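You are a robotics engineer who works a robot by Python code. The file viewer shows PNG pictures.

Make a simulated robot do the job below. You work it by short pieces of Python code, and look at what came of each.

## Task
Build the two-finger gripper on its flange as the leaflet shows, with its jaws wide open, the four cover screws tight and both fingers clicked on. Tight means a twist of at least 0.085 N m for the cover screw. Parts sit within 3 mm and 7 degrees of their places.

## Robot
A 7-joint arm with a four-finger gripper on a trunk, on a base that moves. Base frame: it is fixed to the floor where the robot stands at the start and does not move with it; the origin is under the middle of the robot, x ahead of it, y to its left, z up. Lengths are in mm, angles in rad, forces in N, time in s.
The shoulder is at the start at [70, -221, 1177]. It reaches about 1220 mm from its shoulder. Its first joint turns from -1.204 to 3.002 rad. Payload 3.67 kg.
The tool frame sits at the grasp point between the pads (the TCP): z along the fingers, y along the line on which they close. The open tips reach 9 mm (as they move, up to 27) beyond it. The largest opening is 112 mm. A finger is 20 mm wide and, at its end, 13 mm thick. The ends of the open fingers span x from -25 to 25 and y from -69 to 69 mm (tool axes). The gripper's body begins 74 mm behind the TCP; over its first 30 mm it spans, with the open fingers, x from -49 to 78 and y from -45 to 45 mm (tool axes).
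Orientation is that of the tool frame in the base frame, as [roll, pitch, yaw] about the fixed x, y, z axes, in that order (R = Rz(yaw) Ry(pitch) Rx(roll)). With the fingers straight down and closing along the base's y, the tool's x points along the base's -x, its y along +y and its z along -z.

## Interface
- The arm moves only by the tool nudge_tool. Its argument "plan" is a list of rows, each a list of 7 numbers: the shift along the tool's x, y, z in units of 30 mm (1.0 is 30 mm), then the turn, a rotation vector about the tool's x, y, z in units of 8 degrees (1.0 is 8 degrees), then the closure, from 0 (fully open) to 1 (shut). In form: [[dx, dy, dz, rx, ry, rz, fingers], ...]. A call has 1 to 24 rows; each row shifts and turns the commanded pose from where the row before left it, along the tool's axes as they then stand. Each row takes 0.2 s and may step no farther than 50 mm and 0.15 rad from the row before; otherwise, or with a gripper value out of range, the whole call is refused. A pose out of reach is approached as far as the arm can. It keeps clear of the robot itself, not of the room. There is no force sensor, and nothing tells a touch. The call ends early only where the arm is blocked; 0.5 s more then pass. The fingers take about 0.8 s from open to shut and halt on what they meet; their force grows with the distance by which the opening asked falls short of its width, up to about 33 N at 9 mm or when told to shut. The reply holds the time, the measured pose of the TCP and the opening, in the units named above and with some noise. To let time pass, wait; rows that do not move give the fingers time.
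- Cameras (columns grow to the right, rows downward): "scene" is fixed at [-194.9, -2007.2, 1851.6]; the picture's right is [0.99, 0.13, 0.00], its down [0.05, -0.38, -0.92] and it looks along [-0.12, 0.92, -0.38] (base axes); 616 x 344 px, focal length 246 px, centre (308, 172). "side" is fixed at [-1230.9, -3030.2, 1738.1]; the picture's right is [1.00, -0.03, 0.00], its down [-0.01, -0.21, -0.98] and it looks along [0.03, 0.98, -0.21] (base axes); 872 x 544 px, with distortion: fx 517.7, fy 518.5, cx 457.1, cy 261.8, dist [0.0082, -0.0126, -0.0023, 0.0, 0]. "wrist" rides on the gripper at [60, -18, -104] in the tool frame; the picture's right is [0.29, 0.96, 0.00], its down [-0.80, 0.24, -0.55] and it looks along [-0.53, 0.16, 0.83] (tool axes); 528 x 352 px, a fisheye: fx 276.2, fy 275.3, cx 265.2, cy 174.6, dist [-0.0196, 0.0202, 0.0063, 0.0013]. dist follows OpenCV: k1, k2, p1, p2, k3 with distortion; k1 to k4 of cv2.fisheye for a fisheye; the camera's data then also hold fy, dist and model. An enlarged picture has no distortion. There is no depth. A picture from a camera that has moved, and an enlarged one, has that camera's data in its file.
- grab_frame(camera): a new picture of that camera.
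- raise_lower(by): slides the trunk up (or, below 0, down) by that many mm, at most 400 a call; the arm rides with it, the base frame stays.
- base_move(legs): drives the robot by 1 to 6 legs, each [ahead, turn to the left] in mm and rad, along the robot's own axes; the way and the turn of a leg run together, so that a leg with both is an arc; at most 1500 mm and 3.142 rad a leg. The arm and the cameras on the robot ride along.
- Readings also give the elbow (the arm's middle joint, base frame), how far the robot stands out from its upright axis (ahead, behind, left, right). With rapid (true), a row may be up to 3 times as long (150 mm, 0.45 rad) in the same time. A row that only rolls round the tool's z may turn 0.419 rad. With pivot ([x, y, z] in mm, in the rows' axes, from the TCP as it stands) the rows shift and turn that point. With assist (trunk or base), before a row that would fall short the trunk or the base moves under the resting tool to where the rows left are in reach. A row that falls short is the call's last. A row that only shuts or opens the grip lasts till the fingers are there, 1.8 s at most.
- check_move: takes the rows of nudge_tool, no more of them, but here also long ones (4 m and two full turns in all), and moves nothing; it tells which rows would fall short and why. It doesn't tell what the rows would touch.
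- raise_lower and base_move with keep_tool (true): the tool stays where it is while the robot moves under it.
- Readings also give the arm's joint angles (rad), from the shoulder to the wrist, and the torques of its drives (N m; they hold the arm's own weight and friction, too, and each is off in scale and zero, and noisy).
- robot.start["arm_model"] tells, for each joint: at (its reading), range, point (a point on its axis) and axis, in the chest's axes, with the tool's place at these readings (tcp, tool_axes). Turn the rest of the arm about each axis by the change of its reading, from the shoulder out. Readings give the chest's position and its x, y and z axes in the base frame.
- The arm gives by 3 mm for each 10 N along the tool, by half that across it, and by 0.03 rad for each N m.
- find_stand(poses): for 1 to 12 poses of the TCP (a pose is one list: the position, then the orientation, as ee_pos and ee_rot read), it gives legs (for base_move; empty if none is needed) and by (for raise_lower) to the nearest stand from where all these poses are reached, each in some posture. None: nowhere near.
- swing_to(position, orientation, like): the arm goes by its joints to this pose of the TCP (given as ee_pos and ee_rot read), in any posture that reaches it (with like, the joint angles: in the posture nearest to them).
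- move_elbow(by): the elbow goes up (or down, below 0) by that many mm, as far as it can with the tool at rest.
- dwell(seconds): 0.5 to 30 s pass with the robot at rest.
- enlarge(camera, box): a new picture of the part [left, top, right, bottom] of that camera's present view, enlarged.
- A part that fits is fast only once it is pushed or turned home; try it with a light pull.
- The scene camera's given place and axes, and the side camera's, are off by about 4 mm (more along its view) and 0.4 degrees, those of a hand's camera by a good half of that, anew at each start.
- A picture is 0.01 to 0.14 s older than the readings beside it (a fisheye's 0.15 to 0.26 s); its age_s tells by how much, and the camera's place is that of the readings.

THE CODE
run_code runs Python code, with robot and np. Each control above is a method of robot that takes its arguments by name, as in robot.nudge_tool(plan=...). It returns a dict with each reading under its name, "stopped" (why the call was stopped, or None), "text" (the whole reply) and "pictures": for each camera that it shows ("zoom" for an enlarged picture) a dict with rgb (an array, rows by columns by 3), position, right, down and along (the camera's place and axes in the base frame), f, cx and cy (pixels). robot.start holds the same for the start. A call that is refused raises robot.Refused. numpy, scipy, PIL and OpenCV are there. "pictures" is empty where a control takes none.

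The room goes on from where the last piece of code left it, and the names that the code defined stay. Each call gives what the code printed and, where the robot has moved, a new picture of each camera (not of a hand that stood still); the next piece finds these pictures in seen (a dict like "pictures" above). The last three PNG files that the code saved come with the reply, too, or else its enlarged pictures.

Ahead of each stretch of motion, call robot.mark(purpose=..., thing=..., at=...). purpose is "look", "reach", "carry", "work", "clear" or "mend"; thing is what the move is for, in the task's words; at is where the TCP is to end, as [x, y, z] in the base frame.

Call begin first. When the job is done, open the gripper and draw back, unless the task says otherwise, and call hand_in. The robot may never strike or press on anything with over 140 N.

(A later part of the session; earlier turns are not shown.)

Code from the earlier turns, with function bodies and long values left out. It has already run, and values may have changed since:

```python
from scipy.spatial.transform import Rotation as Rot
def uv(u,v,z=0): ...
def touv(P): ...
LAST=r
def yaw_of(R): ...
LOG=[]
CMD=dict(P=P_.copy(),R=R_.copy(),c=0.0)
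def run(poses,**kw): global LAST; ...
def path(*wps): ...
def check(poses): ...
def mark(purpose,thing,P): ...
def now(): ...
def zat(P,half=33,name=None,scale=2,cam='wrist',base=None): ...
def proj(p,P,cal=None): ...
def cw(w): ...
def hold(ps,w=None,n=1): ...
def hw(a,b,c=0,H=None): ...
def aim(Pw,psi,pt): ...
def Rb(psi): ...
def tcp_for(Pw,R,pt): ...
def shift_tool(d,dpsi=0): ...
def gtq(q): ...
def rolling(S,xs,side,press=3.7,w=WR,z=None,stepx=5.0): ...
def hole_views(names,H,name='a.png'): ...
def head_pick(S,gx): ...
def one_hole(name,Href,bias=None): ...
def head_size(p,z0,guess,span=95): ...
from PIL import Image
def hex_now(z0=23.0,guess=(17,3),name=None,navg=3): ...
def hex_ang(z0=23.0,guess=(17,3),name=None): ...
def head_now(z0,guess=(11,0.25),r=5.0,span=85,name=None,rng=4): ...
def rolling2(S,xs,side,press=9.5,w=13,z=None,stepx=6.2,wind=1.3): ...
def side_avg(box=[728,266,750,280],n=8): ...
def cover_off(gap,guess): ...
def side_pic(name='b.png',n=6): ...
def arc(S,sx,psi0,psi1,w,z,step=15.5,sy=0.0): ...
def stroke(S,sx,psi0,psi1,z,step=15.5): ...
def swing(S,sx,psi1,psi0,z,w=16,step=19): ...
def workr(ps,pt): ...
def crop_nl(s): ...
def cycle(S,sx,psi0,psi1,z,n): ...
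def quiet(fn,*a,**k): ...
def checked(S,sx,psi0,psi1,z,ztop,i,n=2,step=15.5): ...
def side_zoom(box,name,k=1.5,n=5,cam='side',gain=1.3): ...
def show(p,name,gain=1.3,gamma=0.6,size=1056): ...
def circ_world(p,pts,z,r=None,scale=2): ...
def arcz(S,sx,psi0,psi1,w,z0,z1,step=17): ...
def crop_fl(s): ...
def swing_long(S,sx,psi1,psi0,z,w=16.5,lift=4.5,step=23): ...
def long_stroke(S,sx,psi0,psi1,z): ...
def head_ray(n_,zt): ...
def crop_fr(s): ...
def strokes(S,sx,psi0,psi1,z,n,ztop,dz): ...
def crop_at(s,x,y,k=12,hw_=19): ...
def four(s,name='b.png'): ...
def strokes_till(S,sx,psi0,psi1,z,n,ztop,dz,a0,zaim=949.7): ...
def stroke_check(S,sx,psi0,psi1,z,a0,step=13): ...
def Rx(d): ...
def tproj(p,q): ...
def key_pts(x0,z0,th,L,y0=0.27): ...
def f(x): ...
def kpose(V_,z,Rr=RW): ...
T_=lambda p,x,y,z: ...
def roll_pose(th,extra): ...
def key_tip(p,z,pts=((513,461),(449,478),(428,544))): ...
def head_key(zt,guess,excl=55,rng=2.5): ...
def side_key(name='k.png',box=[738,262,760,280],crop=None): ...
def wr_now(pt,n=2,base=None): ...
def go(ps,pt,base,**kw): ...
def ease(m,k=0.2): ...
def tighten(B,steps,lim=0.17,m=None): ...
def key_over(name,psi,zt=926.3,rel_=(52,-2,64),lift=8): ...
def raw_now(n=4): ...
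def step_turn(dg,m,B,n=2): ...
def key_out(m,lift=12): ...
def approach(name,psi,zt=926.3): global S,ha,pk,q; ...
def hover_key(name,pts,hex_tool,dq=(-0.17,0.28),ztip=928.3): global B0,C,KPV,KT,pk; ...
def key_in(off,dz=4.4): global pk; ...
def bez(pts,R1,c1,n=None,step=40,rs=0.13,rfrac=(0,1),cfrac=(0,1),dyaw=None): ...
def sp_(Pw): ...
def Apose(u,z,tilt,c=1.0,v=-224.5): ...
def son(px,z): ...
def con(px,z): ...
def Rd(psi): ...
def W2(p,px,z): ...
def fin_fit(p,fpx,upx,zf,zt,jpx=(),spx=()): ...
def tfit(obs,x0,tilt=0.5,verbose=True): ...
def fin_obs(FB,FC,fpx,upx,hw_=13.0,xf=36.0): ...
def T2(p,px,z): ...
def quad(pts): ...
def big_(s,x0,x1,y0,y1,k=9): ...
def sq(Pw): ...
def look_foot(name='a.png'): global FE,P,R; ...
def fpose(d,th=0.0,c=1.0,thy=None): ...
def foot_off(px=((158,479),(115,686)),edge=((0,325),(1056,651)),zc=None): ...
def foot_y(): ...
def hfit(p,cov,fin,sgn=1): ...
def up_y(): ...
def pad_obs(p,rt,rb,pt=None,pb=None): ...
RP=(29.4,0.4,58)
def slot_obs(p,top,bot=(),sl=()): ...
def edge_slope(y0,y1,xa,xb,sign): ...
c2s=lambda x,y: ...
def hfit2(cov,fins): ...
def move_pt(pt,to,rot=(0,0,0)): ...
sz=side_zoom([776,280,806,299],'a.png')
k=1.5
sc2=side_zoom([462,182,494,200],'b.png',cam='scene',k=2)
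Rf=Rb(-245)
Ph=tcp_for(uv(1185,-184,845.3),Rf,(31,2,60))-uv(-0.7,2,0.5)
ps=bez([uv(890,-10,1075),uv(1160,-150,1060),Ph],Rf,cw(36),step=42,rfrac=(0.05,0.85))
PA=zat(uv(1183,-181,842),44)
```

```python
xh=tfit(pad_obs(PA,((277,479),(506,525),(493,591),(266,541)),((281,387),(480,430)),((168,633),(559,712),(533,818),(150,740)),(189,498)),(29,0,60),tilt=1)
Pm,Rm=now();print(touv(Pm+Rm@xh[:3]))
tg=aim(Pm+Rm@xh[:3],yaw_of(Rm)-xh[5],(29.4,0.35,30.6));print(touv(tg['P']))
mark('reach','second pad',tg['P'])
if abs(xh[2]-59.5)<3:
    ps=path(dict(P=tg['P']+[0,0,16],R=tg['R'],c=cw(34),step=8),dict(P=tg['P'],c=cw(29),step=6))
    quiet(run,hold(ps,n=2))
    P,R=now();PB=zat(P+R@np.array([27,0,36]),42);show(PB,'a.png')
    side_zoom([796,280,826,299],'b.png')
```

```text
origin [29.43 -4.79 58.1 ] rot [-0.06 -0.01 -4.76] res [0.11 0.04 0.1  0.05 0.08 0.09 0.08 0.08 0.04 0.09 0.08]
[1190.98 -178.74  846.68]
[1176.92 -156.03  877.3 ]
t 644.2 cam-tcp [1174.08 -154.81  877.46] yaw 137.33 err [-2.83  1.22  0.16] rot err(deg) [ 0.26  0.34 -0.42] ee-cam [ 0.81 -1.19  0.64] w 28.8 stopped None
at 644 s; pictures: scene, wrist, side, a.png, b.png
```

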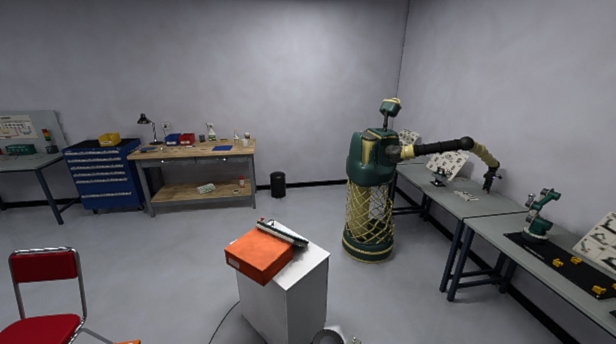

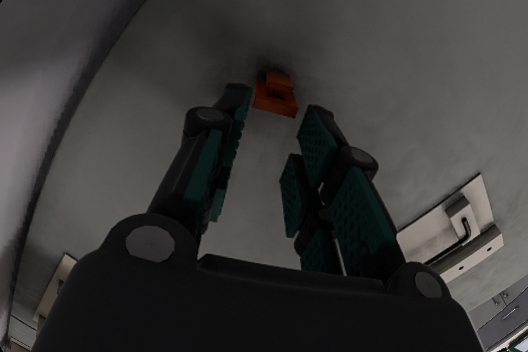

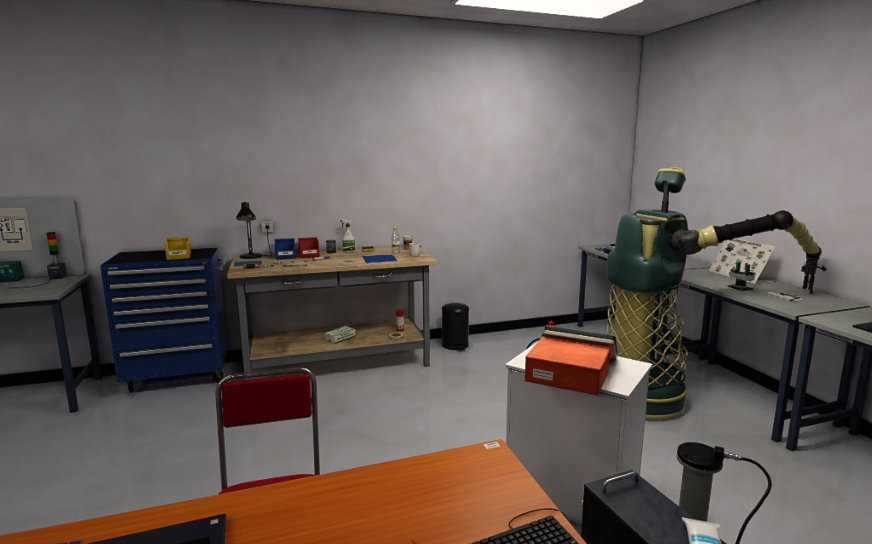

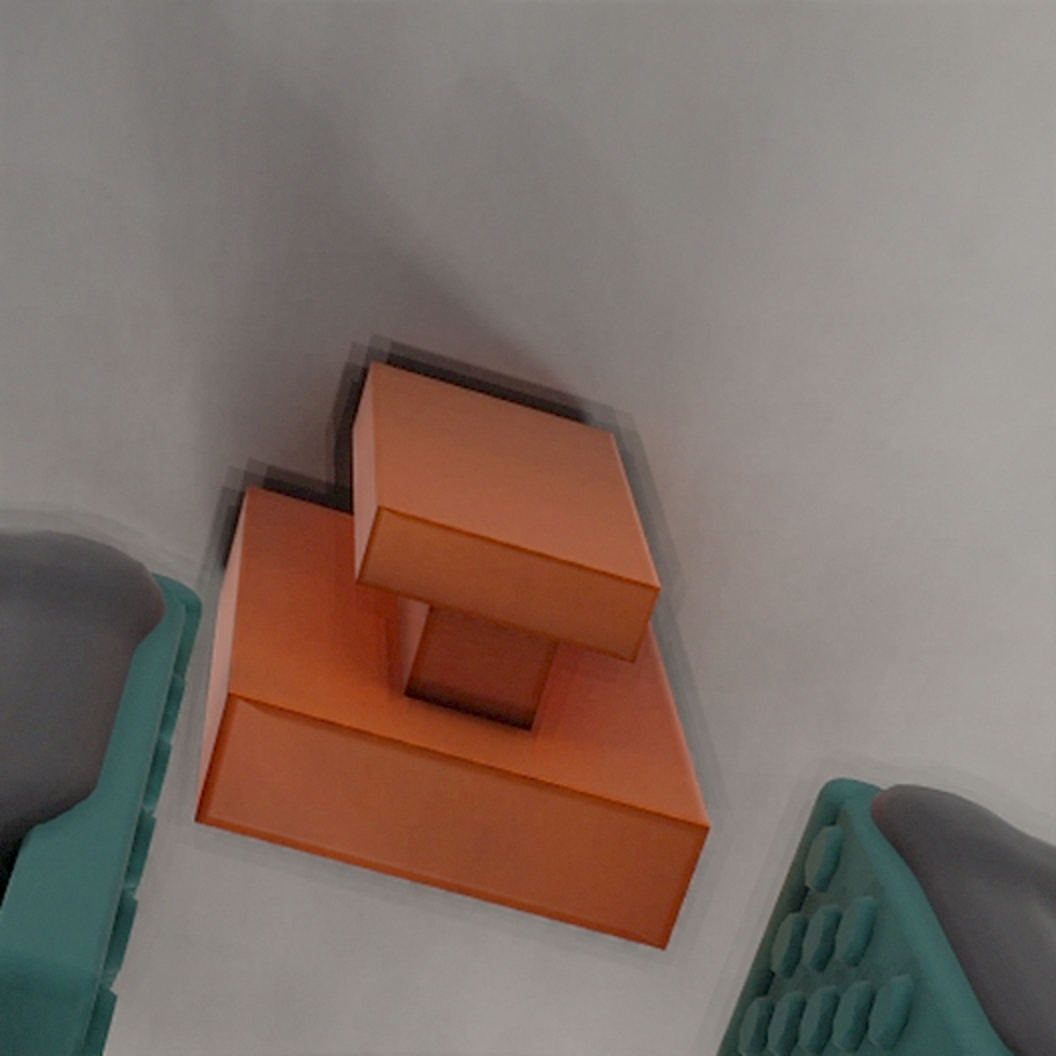

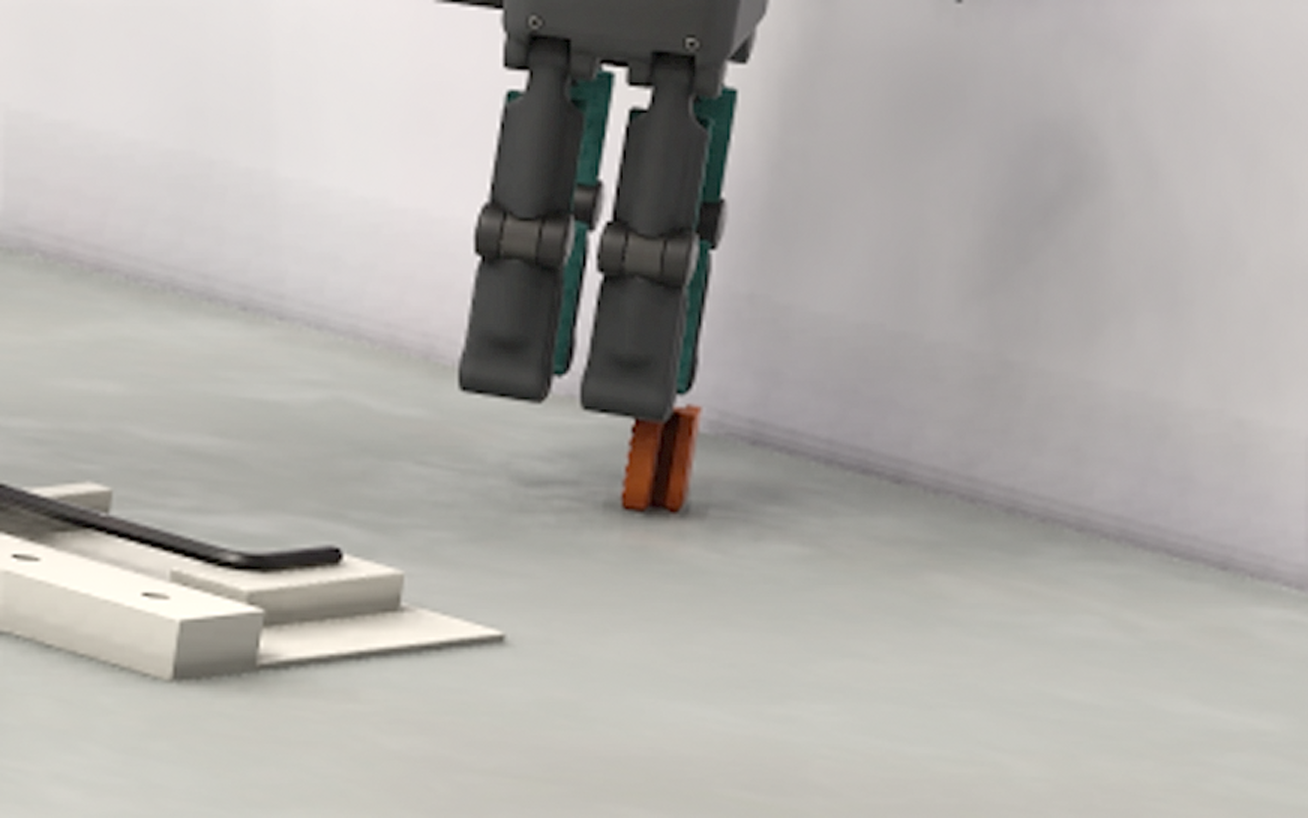

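```python
print(tfit(pad_obs(PB,((380,506),(659,586),(635,661),(356,583)),((372,362),(612,434)),((229,692),(710,827),(667,949),(195,821)),(247,487)),(29,0,31),tilt=0.3))
```

```text
origin [27.6  -1.23 31.55] rot [-0.12  0.2  -0.31] res [0.17 0.03 0.08 0.12 0.08 0.09 0.1  0.08 0.1  0.1  0.14]
[27.6  -1.23 31.55 -0.12  0.2  -0.31]
at 644 s; pictures: none, as the robot has not moved
```

```python
w=shift_tool([-1.8,-1.6,1.2],0.3)
mark('reach','second pad',w['P'])
ps=[(w['P'],w['R'],CMD['c'])]
ps+=[(w['P'],w['R'],cw(25)),(w['P'],w['R'],cw(20.5)),(w['P'],w['R'],1.0)]
quiet(run,hold(ps,n=1))
P,R=now();print(touv(P),yaw_of(R),LAST['gripper_width'])
PC=zat(P+R@[25,0,40],40,'pc.png')
```

```text
t 645.6 cam-tcp [1175.66 -152.87  875.29] yaw 137.76 err [-1.76  0.8  -0.82] rot err(deg) [ 0.17 -0.04 -0.29] ee-cam [-0.6   0.92  0.91] w 21.9 stopped None
[1175.66 -152.87  875.29] 137.7638248034843 21.9
at 646 s; pictures: scene, wrist, side, pc.png
```

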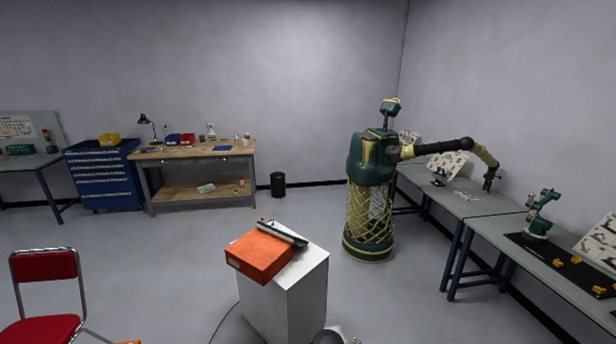

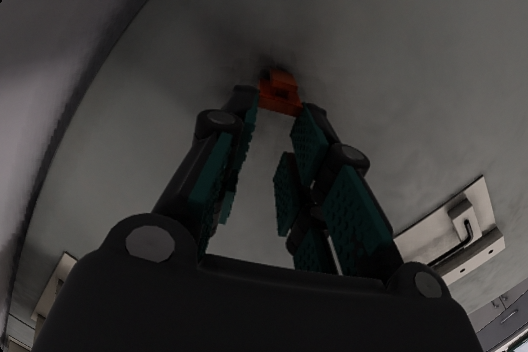

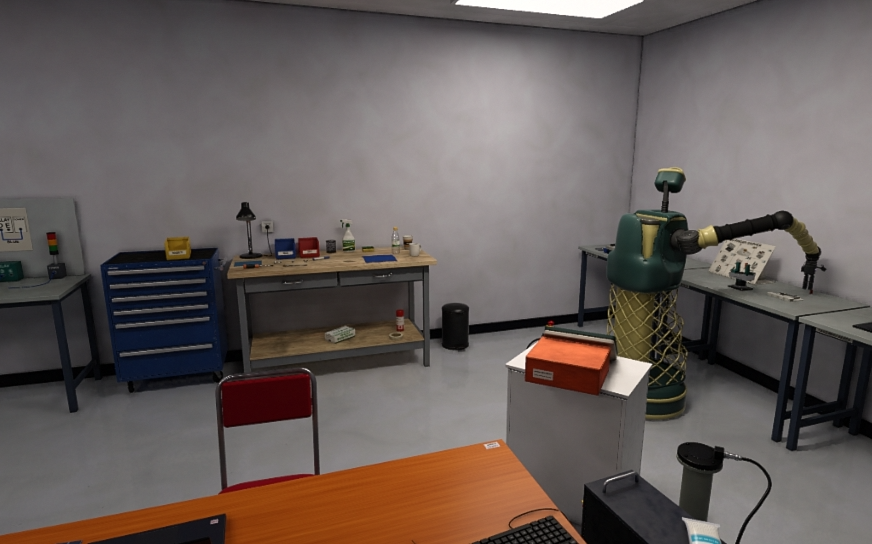

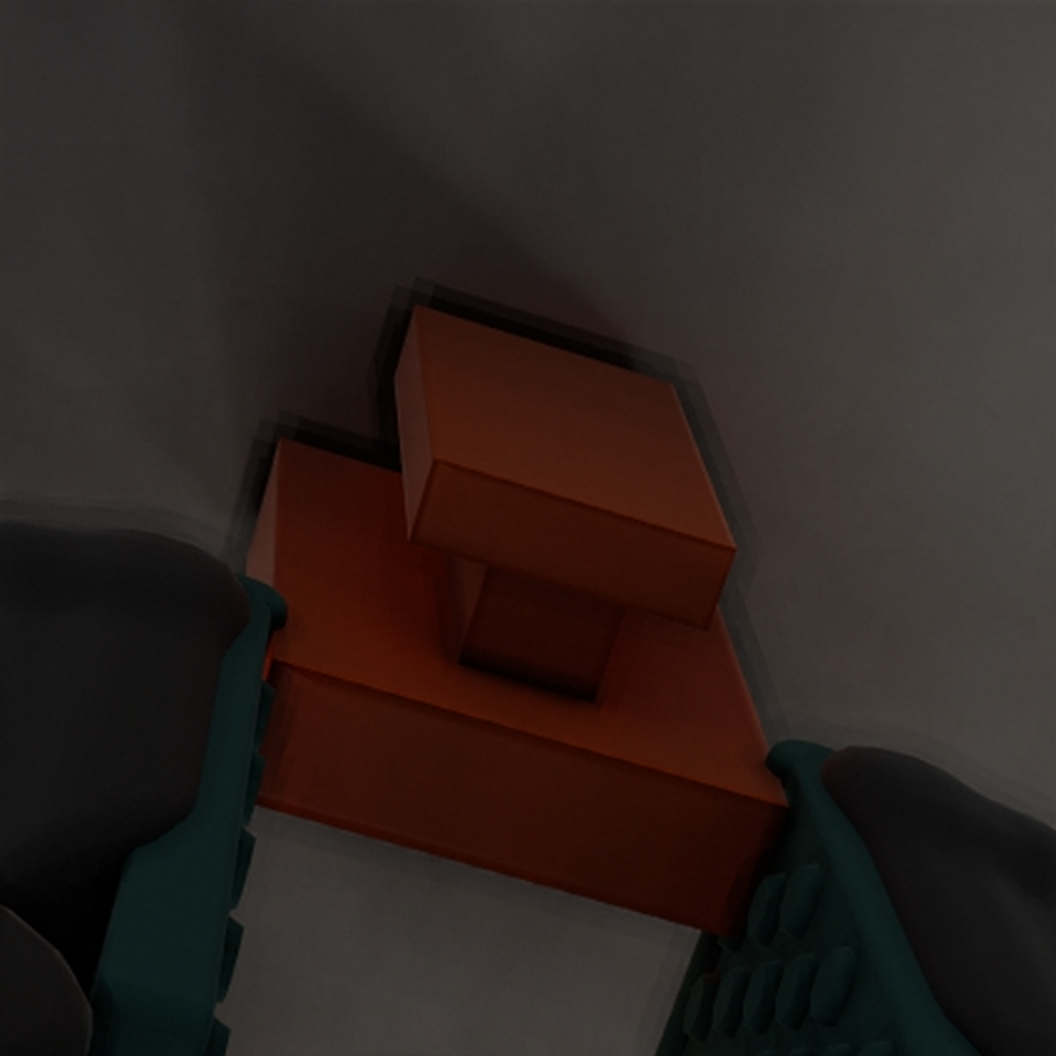

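```python
xs=tfit(pad_obs(PC,((435,459),(736,548),(711,630),(411,540)),((415,305),(673,385)),(None,(789,806),None,None),(281,438)),(29,0,30),tilt=0.3)
Ro=Rot.from_rotvec(np.radians(xs[3:])).as_matrix();print('rail bottom',xs[:3]+Ro@[0,0,28])
print('CMD',touv(CMD['P']),yaw_of(CMD['R']))
S=hw(0.6,35.4,0).copy();S[2]=989.5
print('slot',touv(S))
R1=Rb(-90.7)
print(yaw_of(R1), R1.round(3))
Pt=tcp_for(S,R1,(42,0.4,63.5))-(uv(-0.5,2.5,0.5)-uv(0,0,0))
print('target',touv(Pt))
print(LAST['joint angles'],LAST['elbow'],LAST['text'])
print(robot.start['arm_model'])
```

```text
origin [29.13  0.46 29.58] rot [0.33 0.28 0.1 ] res [0.1  0.03 0.18 0.05 0.07 0.06 0.19 0.11]
rail bottom [29.26  0.3  57.58]
CMD [1177.42 -153.67  876.11] 138.05642116056913
slot [866.43 123.99 989.5 ]
-72.7 [[-0.3   0.95  0.  ]
 [ 0.95  0.3   0.  ]
 [ 0.    0.   -1.  ]]
target [ 866.02   79.5  1052.5 ]
[2.004, 0.604, 0.503, 1.234, 2.279, 1.011, 1.302] [795.1, 13.9, 1331.1] time_s: 645.6
ee_pos: [1164.5, 218.6, 876.2]
ee_rot: [-3.138, 0.001, -0.737]
gripper_width: 21.9
joint angles: [2.004, 0.604, 0.503, 1.234, 2.279, 1.011, 1.302]
joint torques: [49.4, -9.37, 11.68, -8.87, -0.12, -0.02, 0.07]
elbow: [795.1, 13.9, 1331.1]
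joints allow a turn about the tool's z of: [1.92, -4.363]
trunk travel left (down, up): [-625.0, 215.0]
robot x, y, heading: [175.0, 326.3, 0.342]
stands out: [967.0, 280.0, 300.0, 596.0]
chest position: [173.3, 324.6, 1176.8]
chest axes: [[0.9413, 0.3377, -0.0004], [-0.3377, 0.9413, 0.0007], [0.0006, -0.0005, 1.0]]
{'at': [2.24955, -0.08325, 1.5235, 1.73224, 2.2321, 1.38125, -1.40778], 'range': [[-1.15192, 2.96706], [-0.40143, 2.56563], [-2.56563, 2.56563], [0.03491, 2.51327], [-2.86234, 2.86234], [-2.00713, 2.00713], [-3.00197, 3.00197]], 'point': [[69.8, -136.1, 0.1], [69.8, -221.4, 0.1], [190.8, -208.5, 97.7], [471.8, -141.8, 322.3], [475.1, 15.9, 315.4], [423.2, 332.2, 253.9], [423.2, 332.2, 198.9]], 'axis': [[0.0, -1.0, 0.0], [0.628, 0.0, -0.7782], [0.7755, 0.0832, 0.6258], [-0.6304, 0.0471, 0.7749], [-0.1592, 0.9691, -0.1884], [-0.9868, -0.1622, -0.0002], [0.0002, 0.0001, -1.0]], 'slides': [False, False, False, False, False, False, False], 'tcp': [423.2, 332.3, 32.4], 'tool_axes': [[-1.0, 0.0001, -0.0002], [0.0001, 1.0, 0.0001], [0.0002, 0.0001, -1.0]]}
at 646 s; pictures: none, as the robot has not moved
```

```python
RB=np.array([29.3,0.3,57.6])
tp=touv(Pt)
ps=bez([uv(1177,-154,1010),uv(1010,-30,1100),uv(tp[0],tp[1],1125),Pt],R1,1.0,step=38,rs=0.14,rfrac=(0.15,0.88),dyaw=149.2)
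for P_,R_,c_ in ps:
    print(touv(P_).round(0),'psi %.0f'%(yaw_of(R_)-18),'padbot',touv(P_+R_@RB).round(0),'cam',touv(P_+R_@[90,-18,-104]).round(0))
print(len(ps))
check(ps)
```

```text
[1177. -153.  886.] psi 120 padbot [1191. -179.  828.] cam [1238. -222.  990.]
[1174. -152.  905.] psi 120 padbot [1189. -177.  847.] cam [1235. -220. 1009.]
[1169. -148.  923.] psi 120 padbot [1184. -173.  866.] cam [1230. -217. 1027.]
[1162. -143.  940.] psi 120 padbot [1177. -168.  883.] cam [1223. -212. 1044.]
[1154. -136.  957.] psi 125 padbot [1170. -160.  899.] cam [1220. -200. 1061.]
[1144. -129.  971.] psi 133 padbot [1163. -151.  914.] cam [1218. -183. 1075.]
[1133. -121.  985.] psi 141 padbot [1155. -140.  927.] cam [1213. -164. 1089.]
[1121. -112.  998.] psi 148 padbot [1146. -128.  940.] cam [1207. -144. 1102.]
[1108. -103. 1009.] psi 156 padbot [1135. -115.  952.] cam [1198. -122. 1113.]
[1095.  -93. 1020.] psi -196 padbot [1124. -101.  963.] cam [1187. -100. 1124.]
[1082.  -83. 1030.] psi -188 padbot [1111.  -88.  973.] cam [1174.  -78. 1134.]
[1068.  -73. 1039.] psi -180 padbot [1098.  -73.  982.] cam [1159.  -55. 1143.]
[1055.  -62. 1048.] psi -172 padbot [1084.  -59.  990.] cam [1141.  -33. 1152.]
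[1040.  -52. 1056.] psi -164 padbot [1069.  -44.  998.] cam [1122.  -10. 1160.]
[1026.  -41. 1063.] psi -157 padbot [1053.  -30. 1005.] cam [1101.   11. 1167.]
[1011.  -30. 1069.] psi -149 padbot [1037.  -15. 1012.] cam [1079.   32. 1173.]
[ 996.  -19. 1075.] psi -141 padbot [1019.   -1. 1017.] cam [1055.   52. 1179.]
[ 982.   -8. 1080.] psi -133 padbot [1002.   14. 1022.] cam [1030.   70. 1184.]
[ 966.    4. 1084.] psi -125 padbot [ 984.   27. 1027.] cam [1003.   88. 1188.]
[ 951.   15. 1088.] psi -117 padbot [ 965.   41. 1030.] cam [ 976.  103. 1192.]
[ 936.   27. 1090.] psi -109 padbot [ 946.   54. 1032.] cam [ 949.  118. 1194.]
[ 920.   38. 1091.] psi -102 padbot [ 926.   67. 1033.] cam [ 921.  130. 1195.]
[ 905.   50. 1090.] psi -94 padbot [ 907.   79. 1032.] cam [ 893.  141. 1194.]
[ 890.   62. 1086.] psi -91 padbot [ 890.   91. 1028.] cam [ 873.  152. 1190.]
[ 876.   72. 1078.] psi -91 padbot [ 877.  101. 1020.] cam [ 859.  162. 1182.]
[ 867.   79. 1062.] psi -91 padbot [ 868.  108. 1004.] cam [ 850.  169. 1166.]
[ 866.   79. 1052.] psi -91 padbot [867. 109. 995.] cam [ 849.  170. 1156.]
27
every row is in reach
at 646 s; pictures: scene, wrist, side
```

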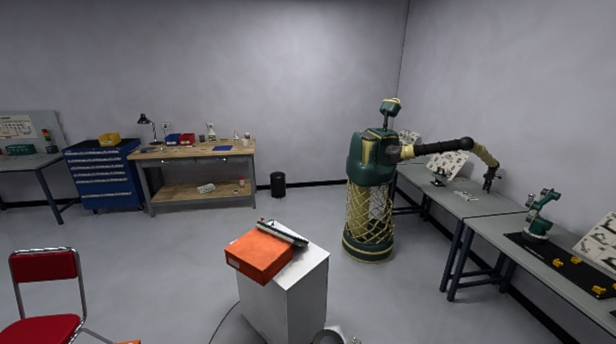

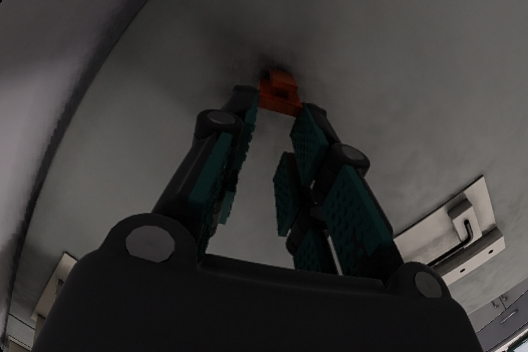

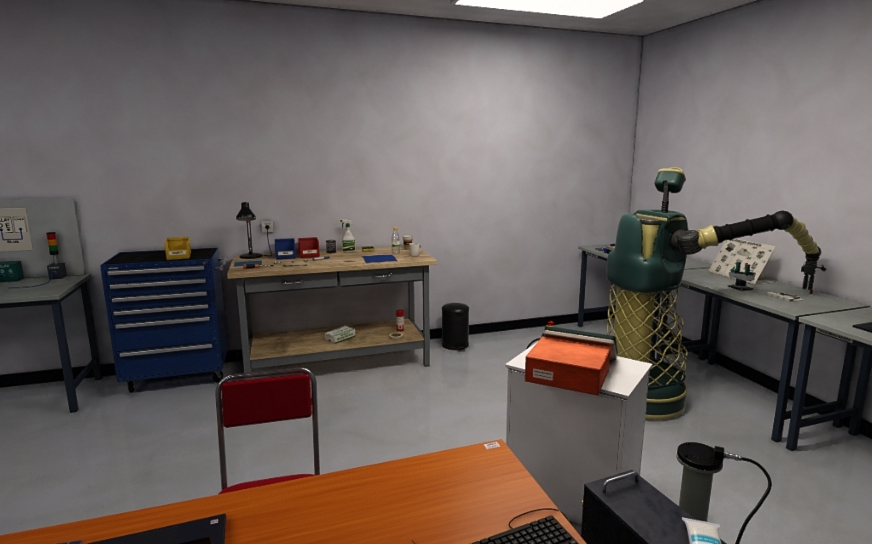

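```python
ps=bez([uv(1177,-154,1010),uv(1010,-30,1100),uv(tp[0],tp[1],1125),Pt],R1,1.0,n=22,rfrac=(0.07,0.93),dyaw=149.2)
mark('carry','second pad',Pt)
quiet(run,hold(ps,n=2))
B0=wr_now(RP,2)
P,R=now();print(touv(P),yaw_of(R),LAST['gripper_width'],LAST['joint angles'],LAST['elbow'])
PD=zat(P+R@[38,0,52],42,'pd.png')
```

```text
t 650.5 cam-tcp [ 864.59   82.81 1053.89] yaw -73.14 err [-1.43  3.32  1.39] rot err(deg) [ 0.04  0.25 -0.44] ee-cam [-0.39 -0.96  1.41] w 21.9 stopped None
   F [-0.   0.1  0.2] twist 0.047
[ 864.6    82.54 1054.24] -72.94272629389418 21.9 [2.365, 0.81, 0.838, 2.166, 1.969, 1.218, -0.436] [702.0, -101.4, 1431.0]
at 651 s; pictures: scene, wrist, side, pd.png
```

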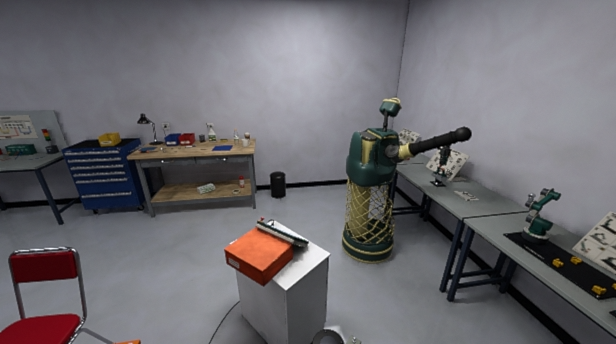

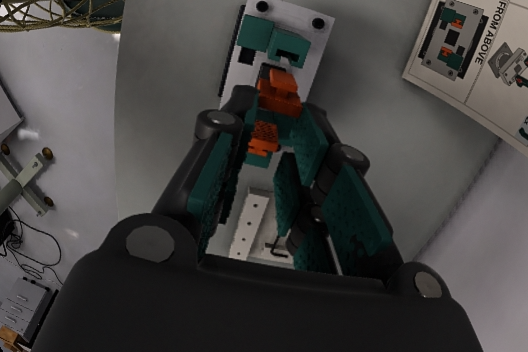

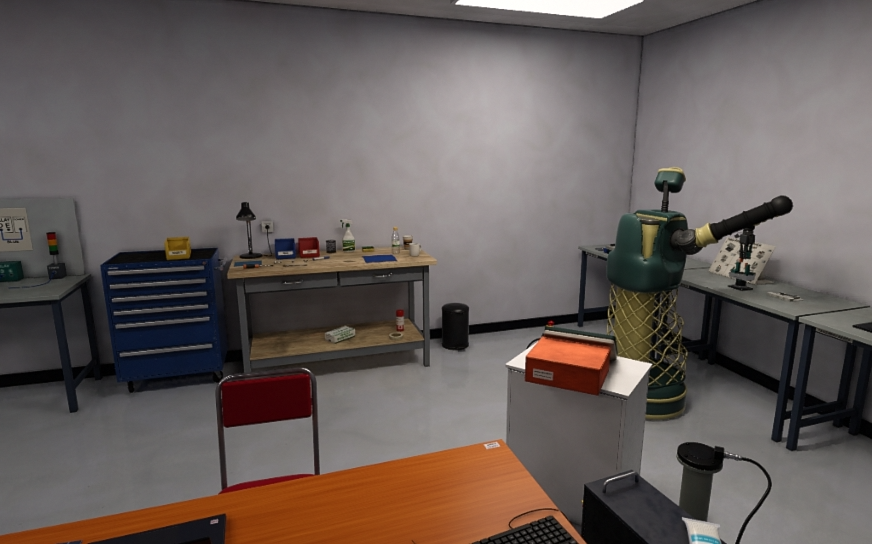

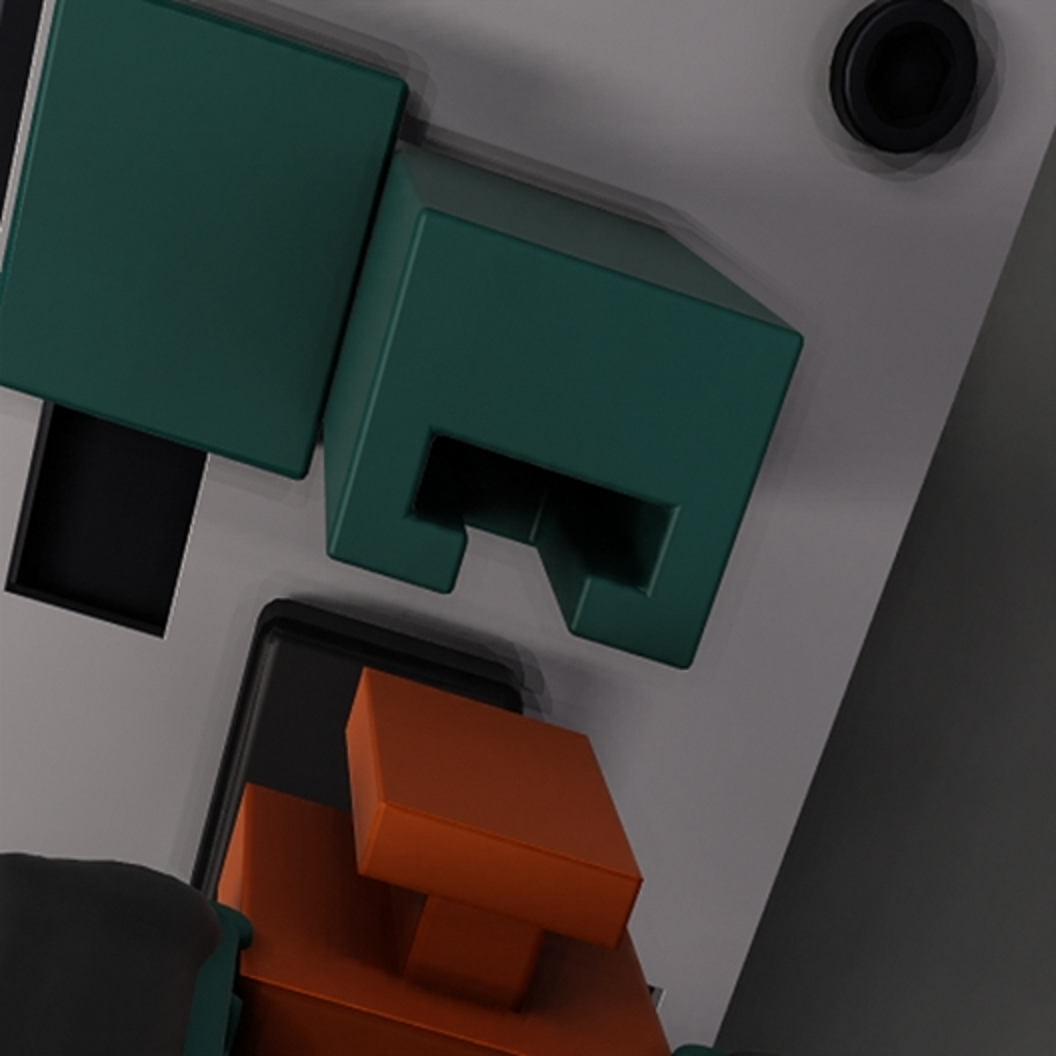

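```python
xo=tfit(slot_obs(PD,((422,207),(806,335),(690,671),(326,556)),((397,148),(660,225)),((432,433),(680,507),(650,594),(412,515))),(42,0,64),tilt=0.02)
xs=tfit(pad_obs(PD,((383,802),(641,879),(616,949),(360,875)),((366,668),(586,735)),(None,None,None,None),(247,784)),(29,0,30),tilt=0.3)
Ro=Rot.from_rotvec(np.radians(xs[3:])).as_matrix();print('rail bottom',xs[:3]+Ro@[0,0,28])
print('slot world',touv(P+R@xo[:3]))
print('rail bottom outer corners',T2(PD,(366,668),57.6),T2(PD,(586,735),57.6))
for z in (62.5,63.5,64.5,65.5):
    print(z,[T2(PD,q,z)[:2].round(2) for q in ((432,433),(680,507),(650,594),(412,515))],[T2(PD,q,z)[:2].round(2) for q in ((422,207),(806,335),(690,671),(326,556))])
```

```text
origin [40.28  1.77 66.38] rot [-0.36  0.17 -0.45] res [0.19 0.08 0.09 0.21 0.46 0.49 0.31 0.14 0.03 0.25]
origin [28.95  0.5  29.96] rot [ 0.41  0.44 -0.09] res [0.11 0.05 0.06 0.07 0.12 0.09 0.14]
rail bottom [29.17  0.3  57.96]
slot world [866.66 122.74 987.83]
rail bottom outer corners [31.06 -6.18 57.6 ] [31.1   6.74 57.6 ]
62.5 [array([42.77, -5.85]), array([43.07,  8.49]), array([38.37,  8.45]), array([38.54, -5.67])] [array([52.86, -9.63]), array([52.92, 12.02]), array([35.15, 12.08]), array([35.19, -9.66])]
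63.5 [array([42.66, -5.77]), array([42.96,  8.66]), array([38.24,  8.62]), array([38.4 , -5.58])] [array([52.81, -9.57]), array([52.87, 12.21]), array([35.  , 12.26]), array([35.03, -9.6 ])]
64.5 [array([42.55, -5.69]), array([42.85,  8.83]), array([38.1 ,  8.79]), array([38.27, -5.5 ])] [array([52.76, -9.52]), array([52.82, 12.39]), array([34.84, 12.45]), array([34.88, -9.54])]
65.5 [array([42.44, -5.61]), array([42.74,  9.  ]), array([37.97,  8.96]), array([38.13, -5.42])] [array([52.71, -9.46]), array([52.77, 12.58]), array([34.69, 12.64]), array([34.72, -9.48])]
at 651 s; pictures: none, as the robot has not moved
```

```python
RB=np.array([29.3,0.3,57.7])
w=move_pt(RB,(40.15,1.6,62.3),(-0.35,-0.1,-0.3))
mark('carry','second pad',w['P'])
ps=[(CMD['P']+(w['P']-CMD['P'])*np.array([0.6,0.6,0.4]),w['R'],1.0),(w['P'],w['R'],1.0)]
go(hold(ps,n=2),RP,B0)
P,R=now();print(touv(P),yaw_of(R))
PE=zat(P+R@[33,0,52],36,'pe.png')
```

```text
t 652.6 z 1049.7 psi -90.7 w 21.9 F [ 0.4  0.2 -0.2] twist -0.024
[ 865.92   91.95 1049.74] -72.65970485682686
at 653 s; pictures: scene, wrist, side, pe.png
```

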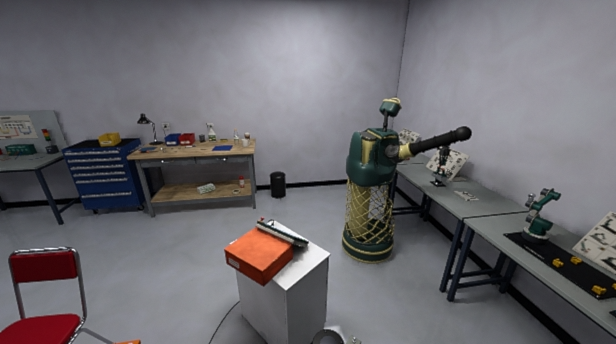

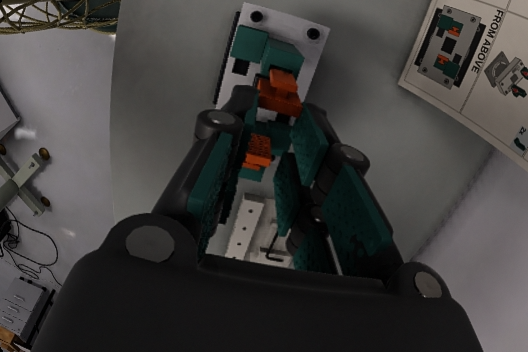

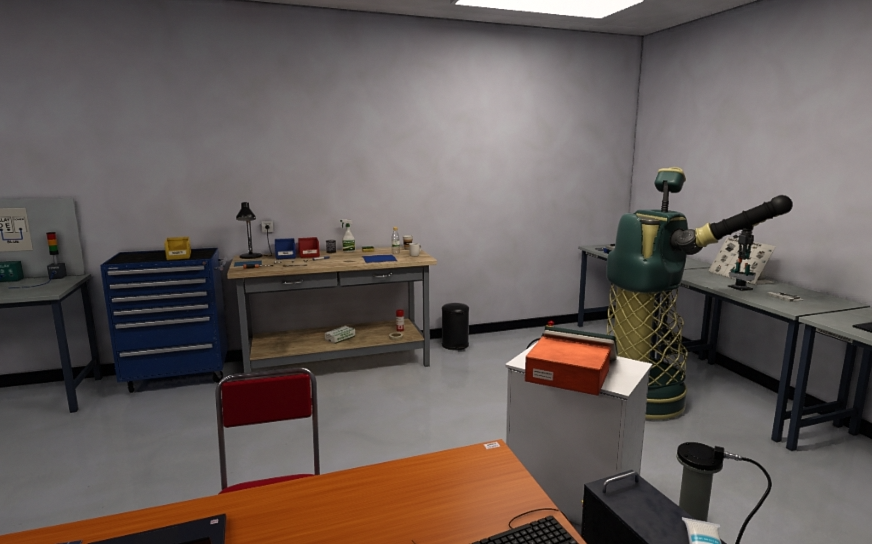

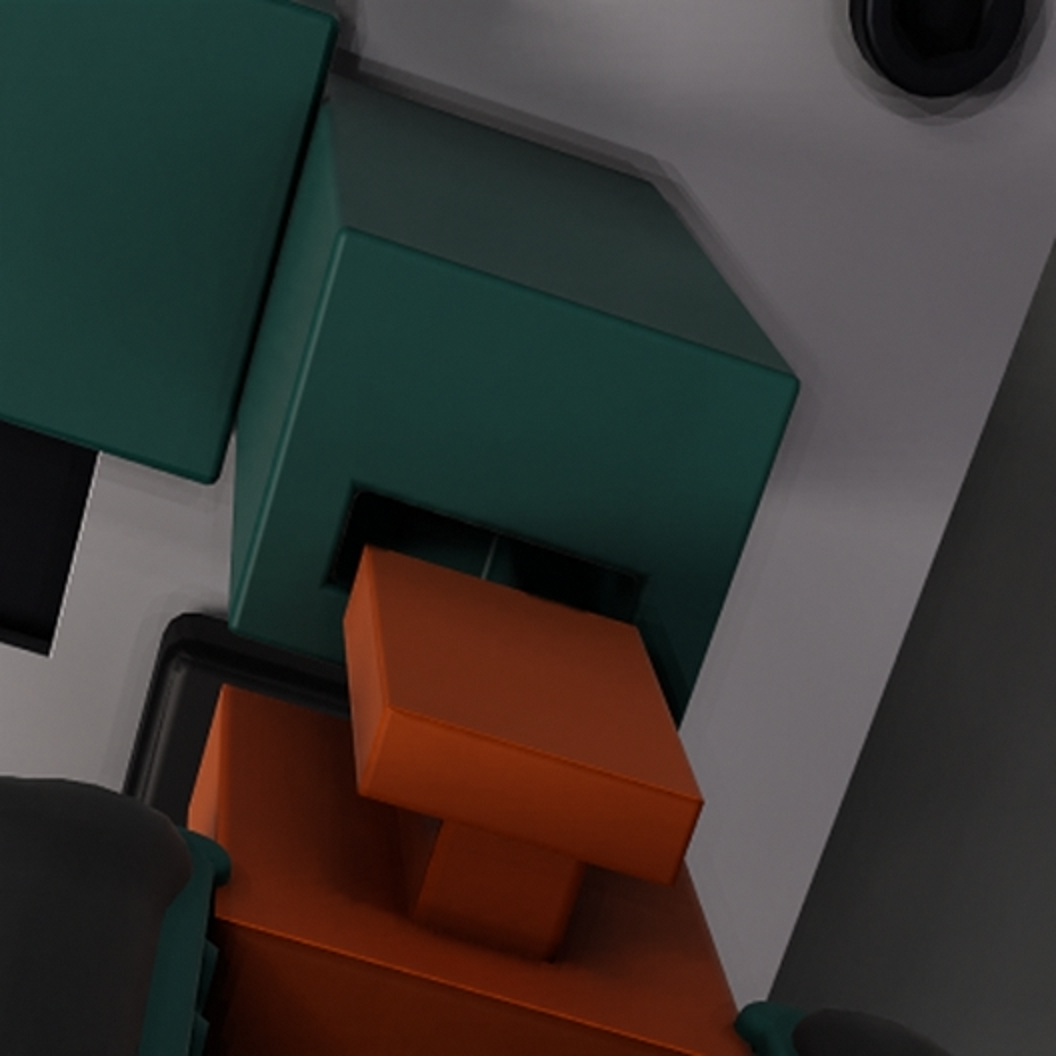

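```python
xo=tfit(slot_obs(PE,((342,225),(802,378),None,(228,630)),((332,78),(651,180)),((354,484),(651,574),None,(326,586))),(30,0,61),tilt=0.02)
print('rail bottom outer corners',T2(PE,(366,544),57.7),T2(PE,(637,626),57.7))
for z in (59.2,60.2,61.2):
    print(z,[T2(PE,q,z)[:2].round(2) for q in ((354,484),(651,574),(326,586))],[T2(PE,q,z)[:2].round(2) for q in ((342,225),(802,378),(228,630))])
```

```text
origin [30.35  0.08 62.02] rot [-0.11  0.3   0.16] res [0.15 0.07 0.13 0.34 0.35 0.19 0.06 0.04]
rail bottom outer corners [31.04 -6.26 57.7 ] [31.1   6.86 57.7 ]
59.2 [array([33.09, -7.42]), array([33.19,  6.95]), array([28.48, -7.39])] [array([ 43.14, -11.02]), array([42.98, 10.67]), array([ 25.33, -11.23])]
60.2 [array([32.92, -7.35]), array([33.02,  7.11]), array([28.28, -7.31])] [array([ 43.04, -10.97]), array([42.87, 10.85]), array([ 25.11, -11.18])]
61.2 [array([32.75, -7.27]), array([32.85,  7.28]), array([28.08, -7.24])] [array([ 42.93, -10.91]), array([42.76, 11.03]), array([ 24.89, -11.13])]
at 653 s; pictures: none, as the robot has not moved
```

```python
Rlev=CMD['R'].copy();PK=RB.copy();Klev=CMD['P']+Rlev@PK
dx,dy=1.05,-0.35
mark('carry','second pad',fpose((dx,dy,29))[0])
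go(hold([fpose((dx,dy,0.6)),fpose((dx,dy,2.0)),fpose((dx,dy,4.2))],n=2),RP,B0)
P,R=now();print(touv(P),yaw_of(R))
PF=zat(P+R@[33,0,52],36,'pf.png')
```

```text
t 653.7 z 1045.5 psi -90.6 w 21.9 F [ 0.  -0.2  0.5] twist -0.060
[ 865.3    93.97 1045.48] -72.62628878363923
at 654 s; pictures: scene, wrist, side, pf.png
```

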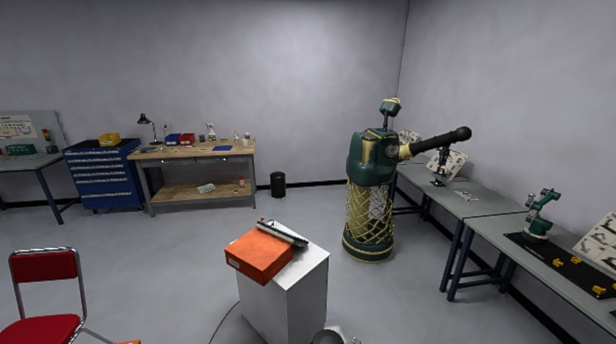

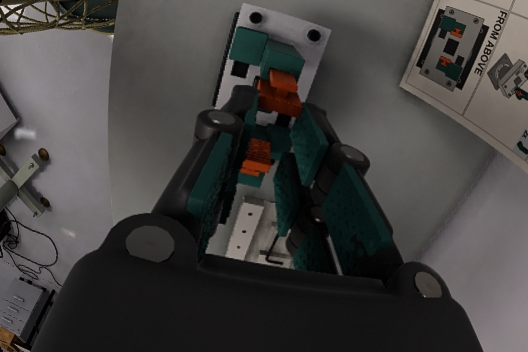

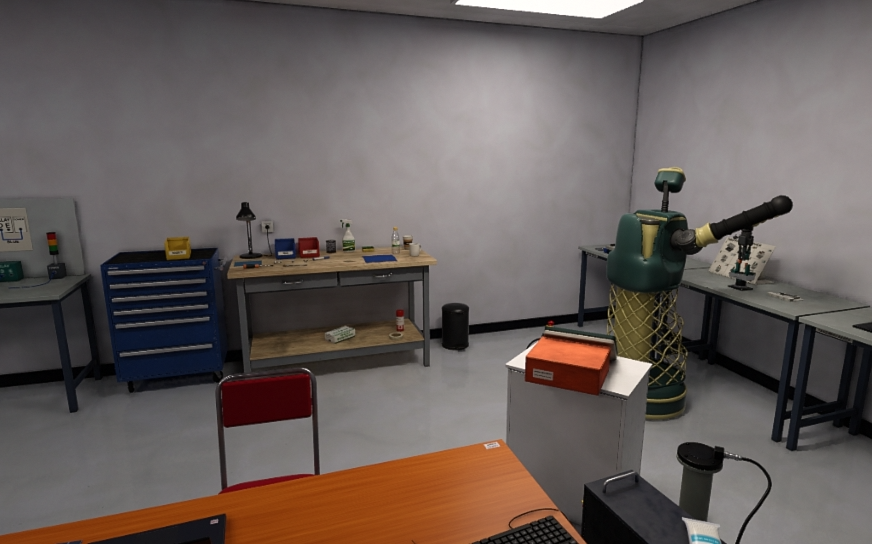

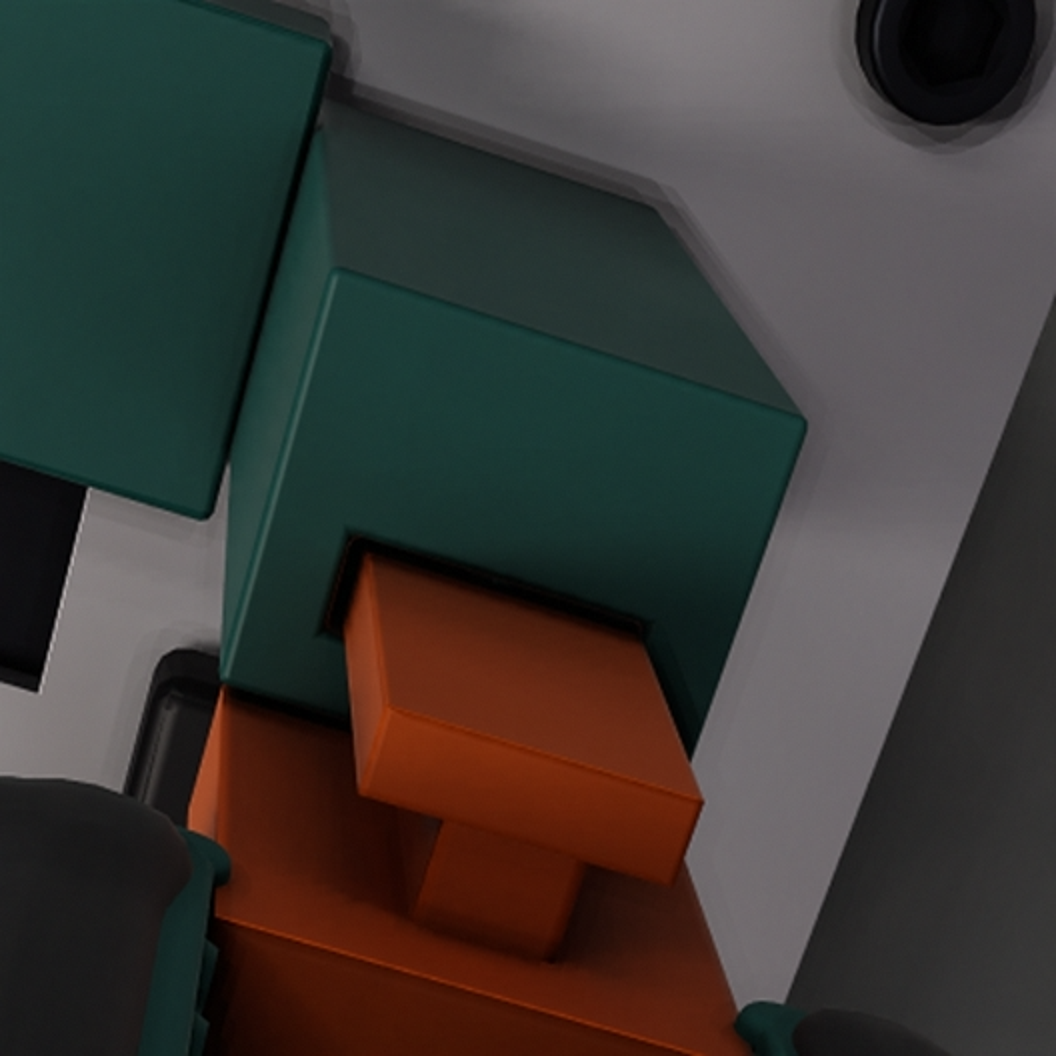

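```python
m=go(hold([fpose((dx,dy-0.1,z)) for z in (8,14,20,24.5,27)],n=1),RP,B0)
if abs(m[2])<3:
    m=go(hold([fpose((dx,dy-0.1,z)) for z in (28.6,30.2)],n=1),RP,B0)
P,R=now();print(touv(P),yaw_of(R))
PG=zat(P+R@[30,0,36],42,'pg.png')
```

```text
t 655.0 z 1021.3 psi -90.6 w 21.9 F [-0.1 -0.3 -0.1] twist -0.093
t 655.7 z 1022.1 psi -90.7 w 21.9 F [ 0.5  1.  -6. ] twist -0.082
[ 866.12   93.53 1022.07] -72.70883919992819
at 656 s; pictures: scene, wrist, side, pg.png
```

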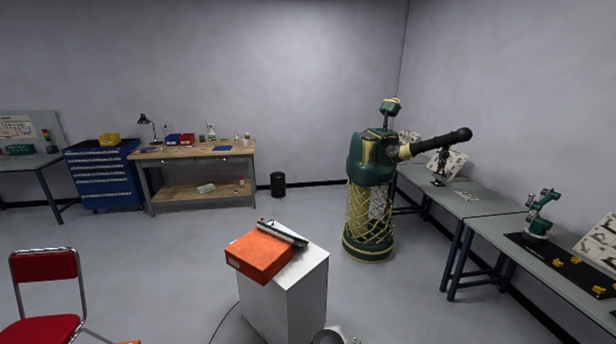

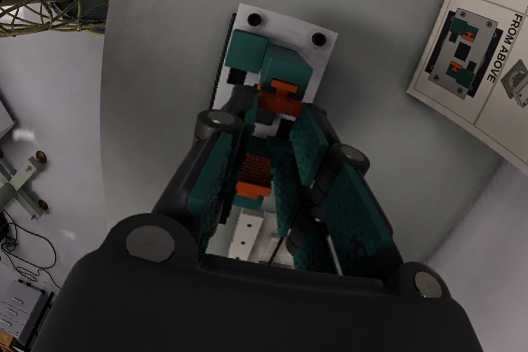

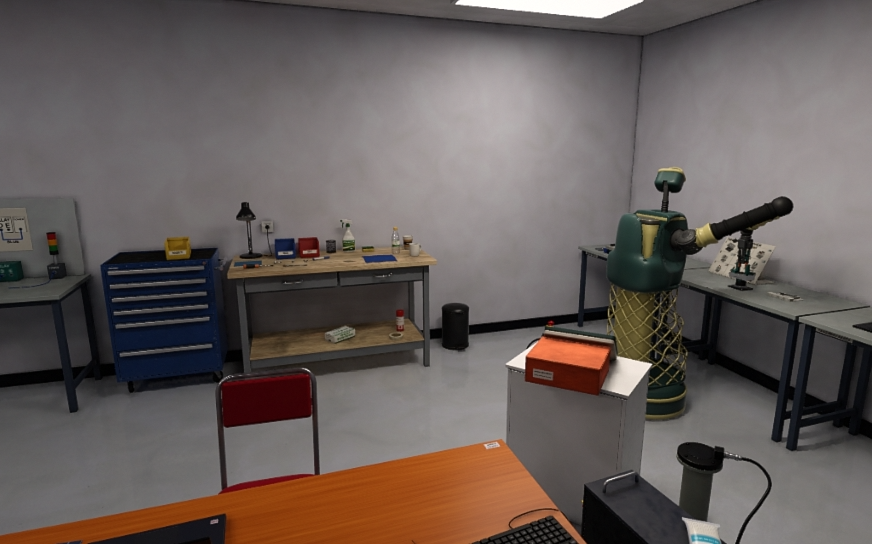

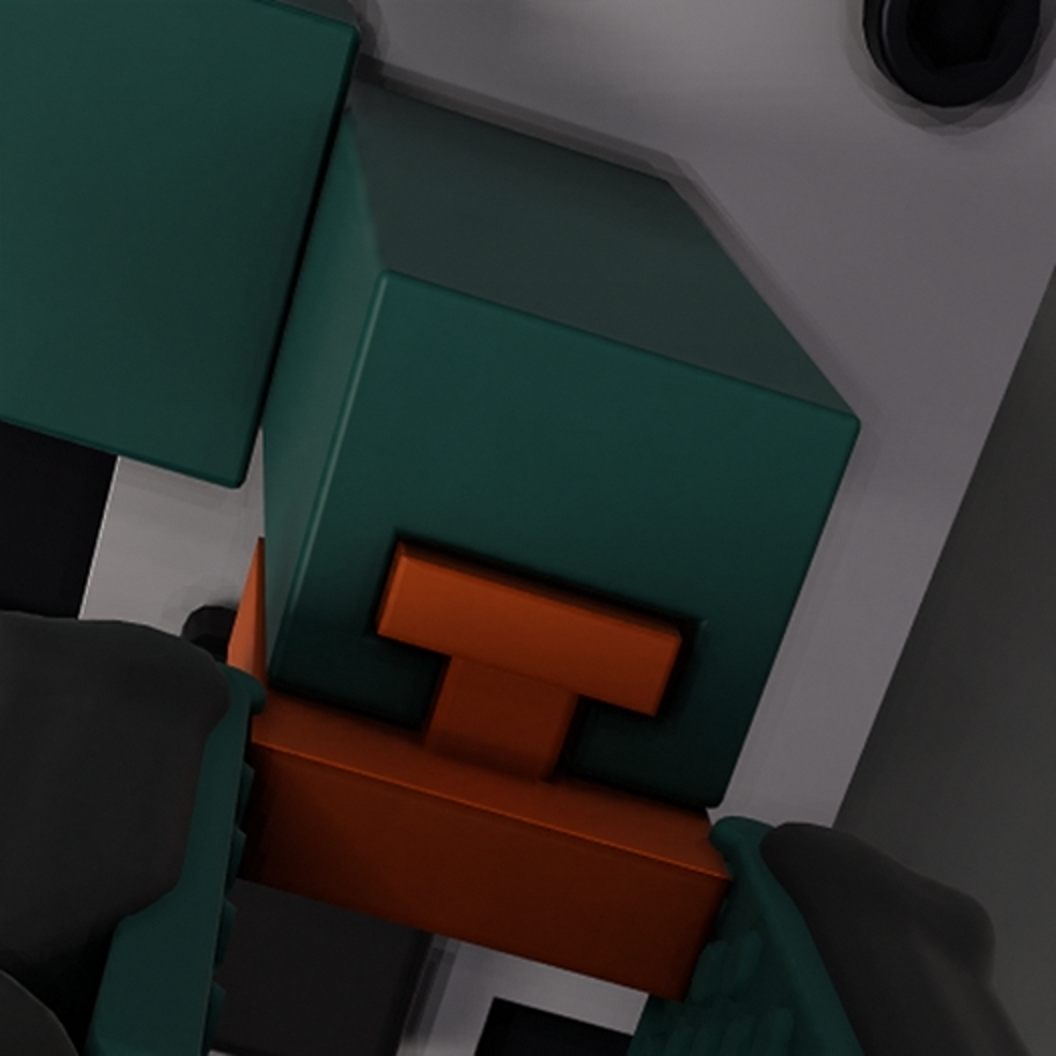

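```python
d2=dy-0.1
end=fpose((dx,d2,-45),c=cw(90))
mark('clear','second pad',end[0])
ps=[fpose((dx,d2,28.3)),fpose((dx,d2,28.3),c=cw(32)),fpose((dx+0.3,d2,22),c=cw(34)),fpose((dx+0.3,d2,8),c=cw(40)),fpose((dx,d2,-14),c=cw(60)),fpose((dx,d2,-35),c=cw(85)),fpose((dx,d2,-45),c=0.0)]
go(hold(ps,n=3),RP,B0)
P,R=now();print(touv(P),yaw_of(R))
PH=zat(hw(0,0,55),85,'ph.png')
side_zoom([730,255,756,272],'sz.png')
```

```text
t 658.0 z 1094.3 psi -90.6 w 112.2 F [ 0.5  0.  -0.2] twist -0.078
[ 864.5    93.57 1094.29] -72.62406912962149
at 658 s; pictures: scene, wrist, side, ph.png, sz.png
```

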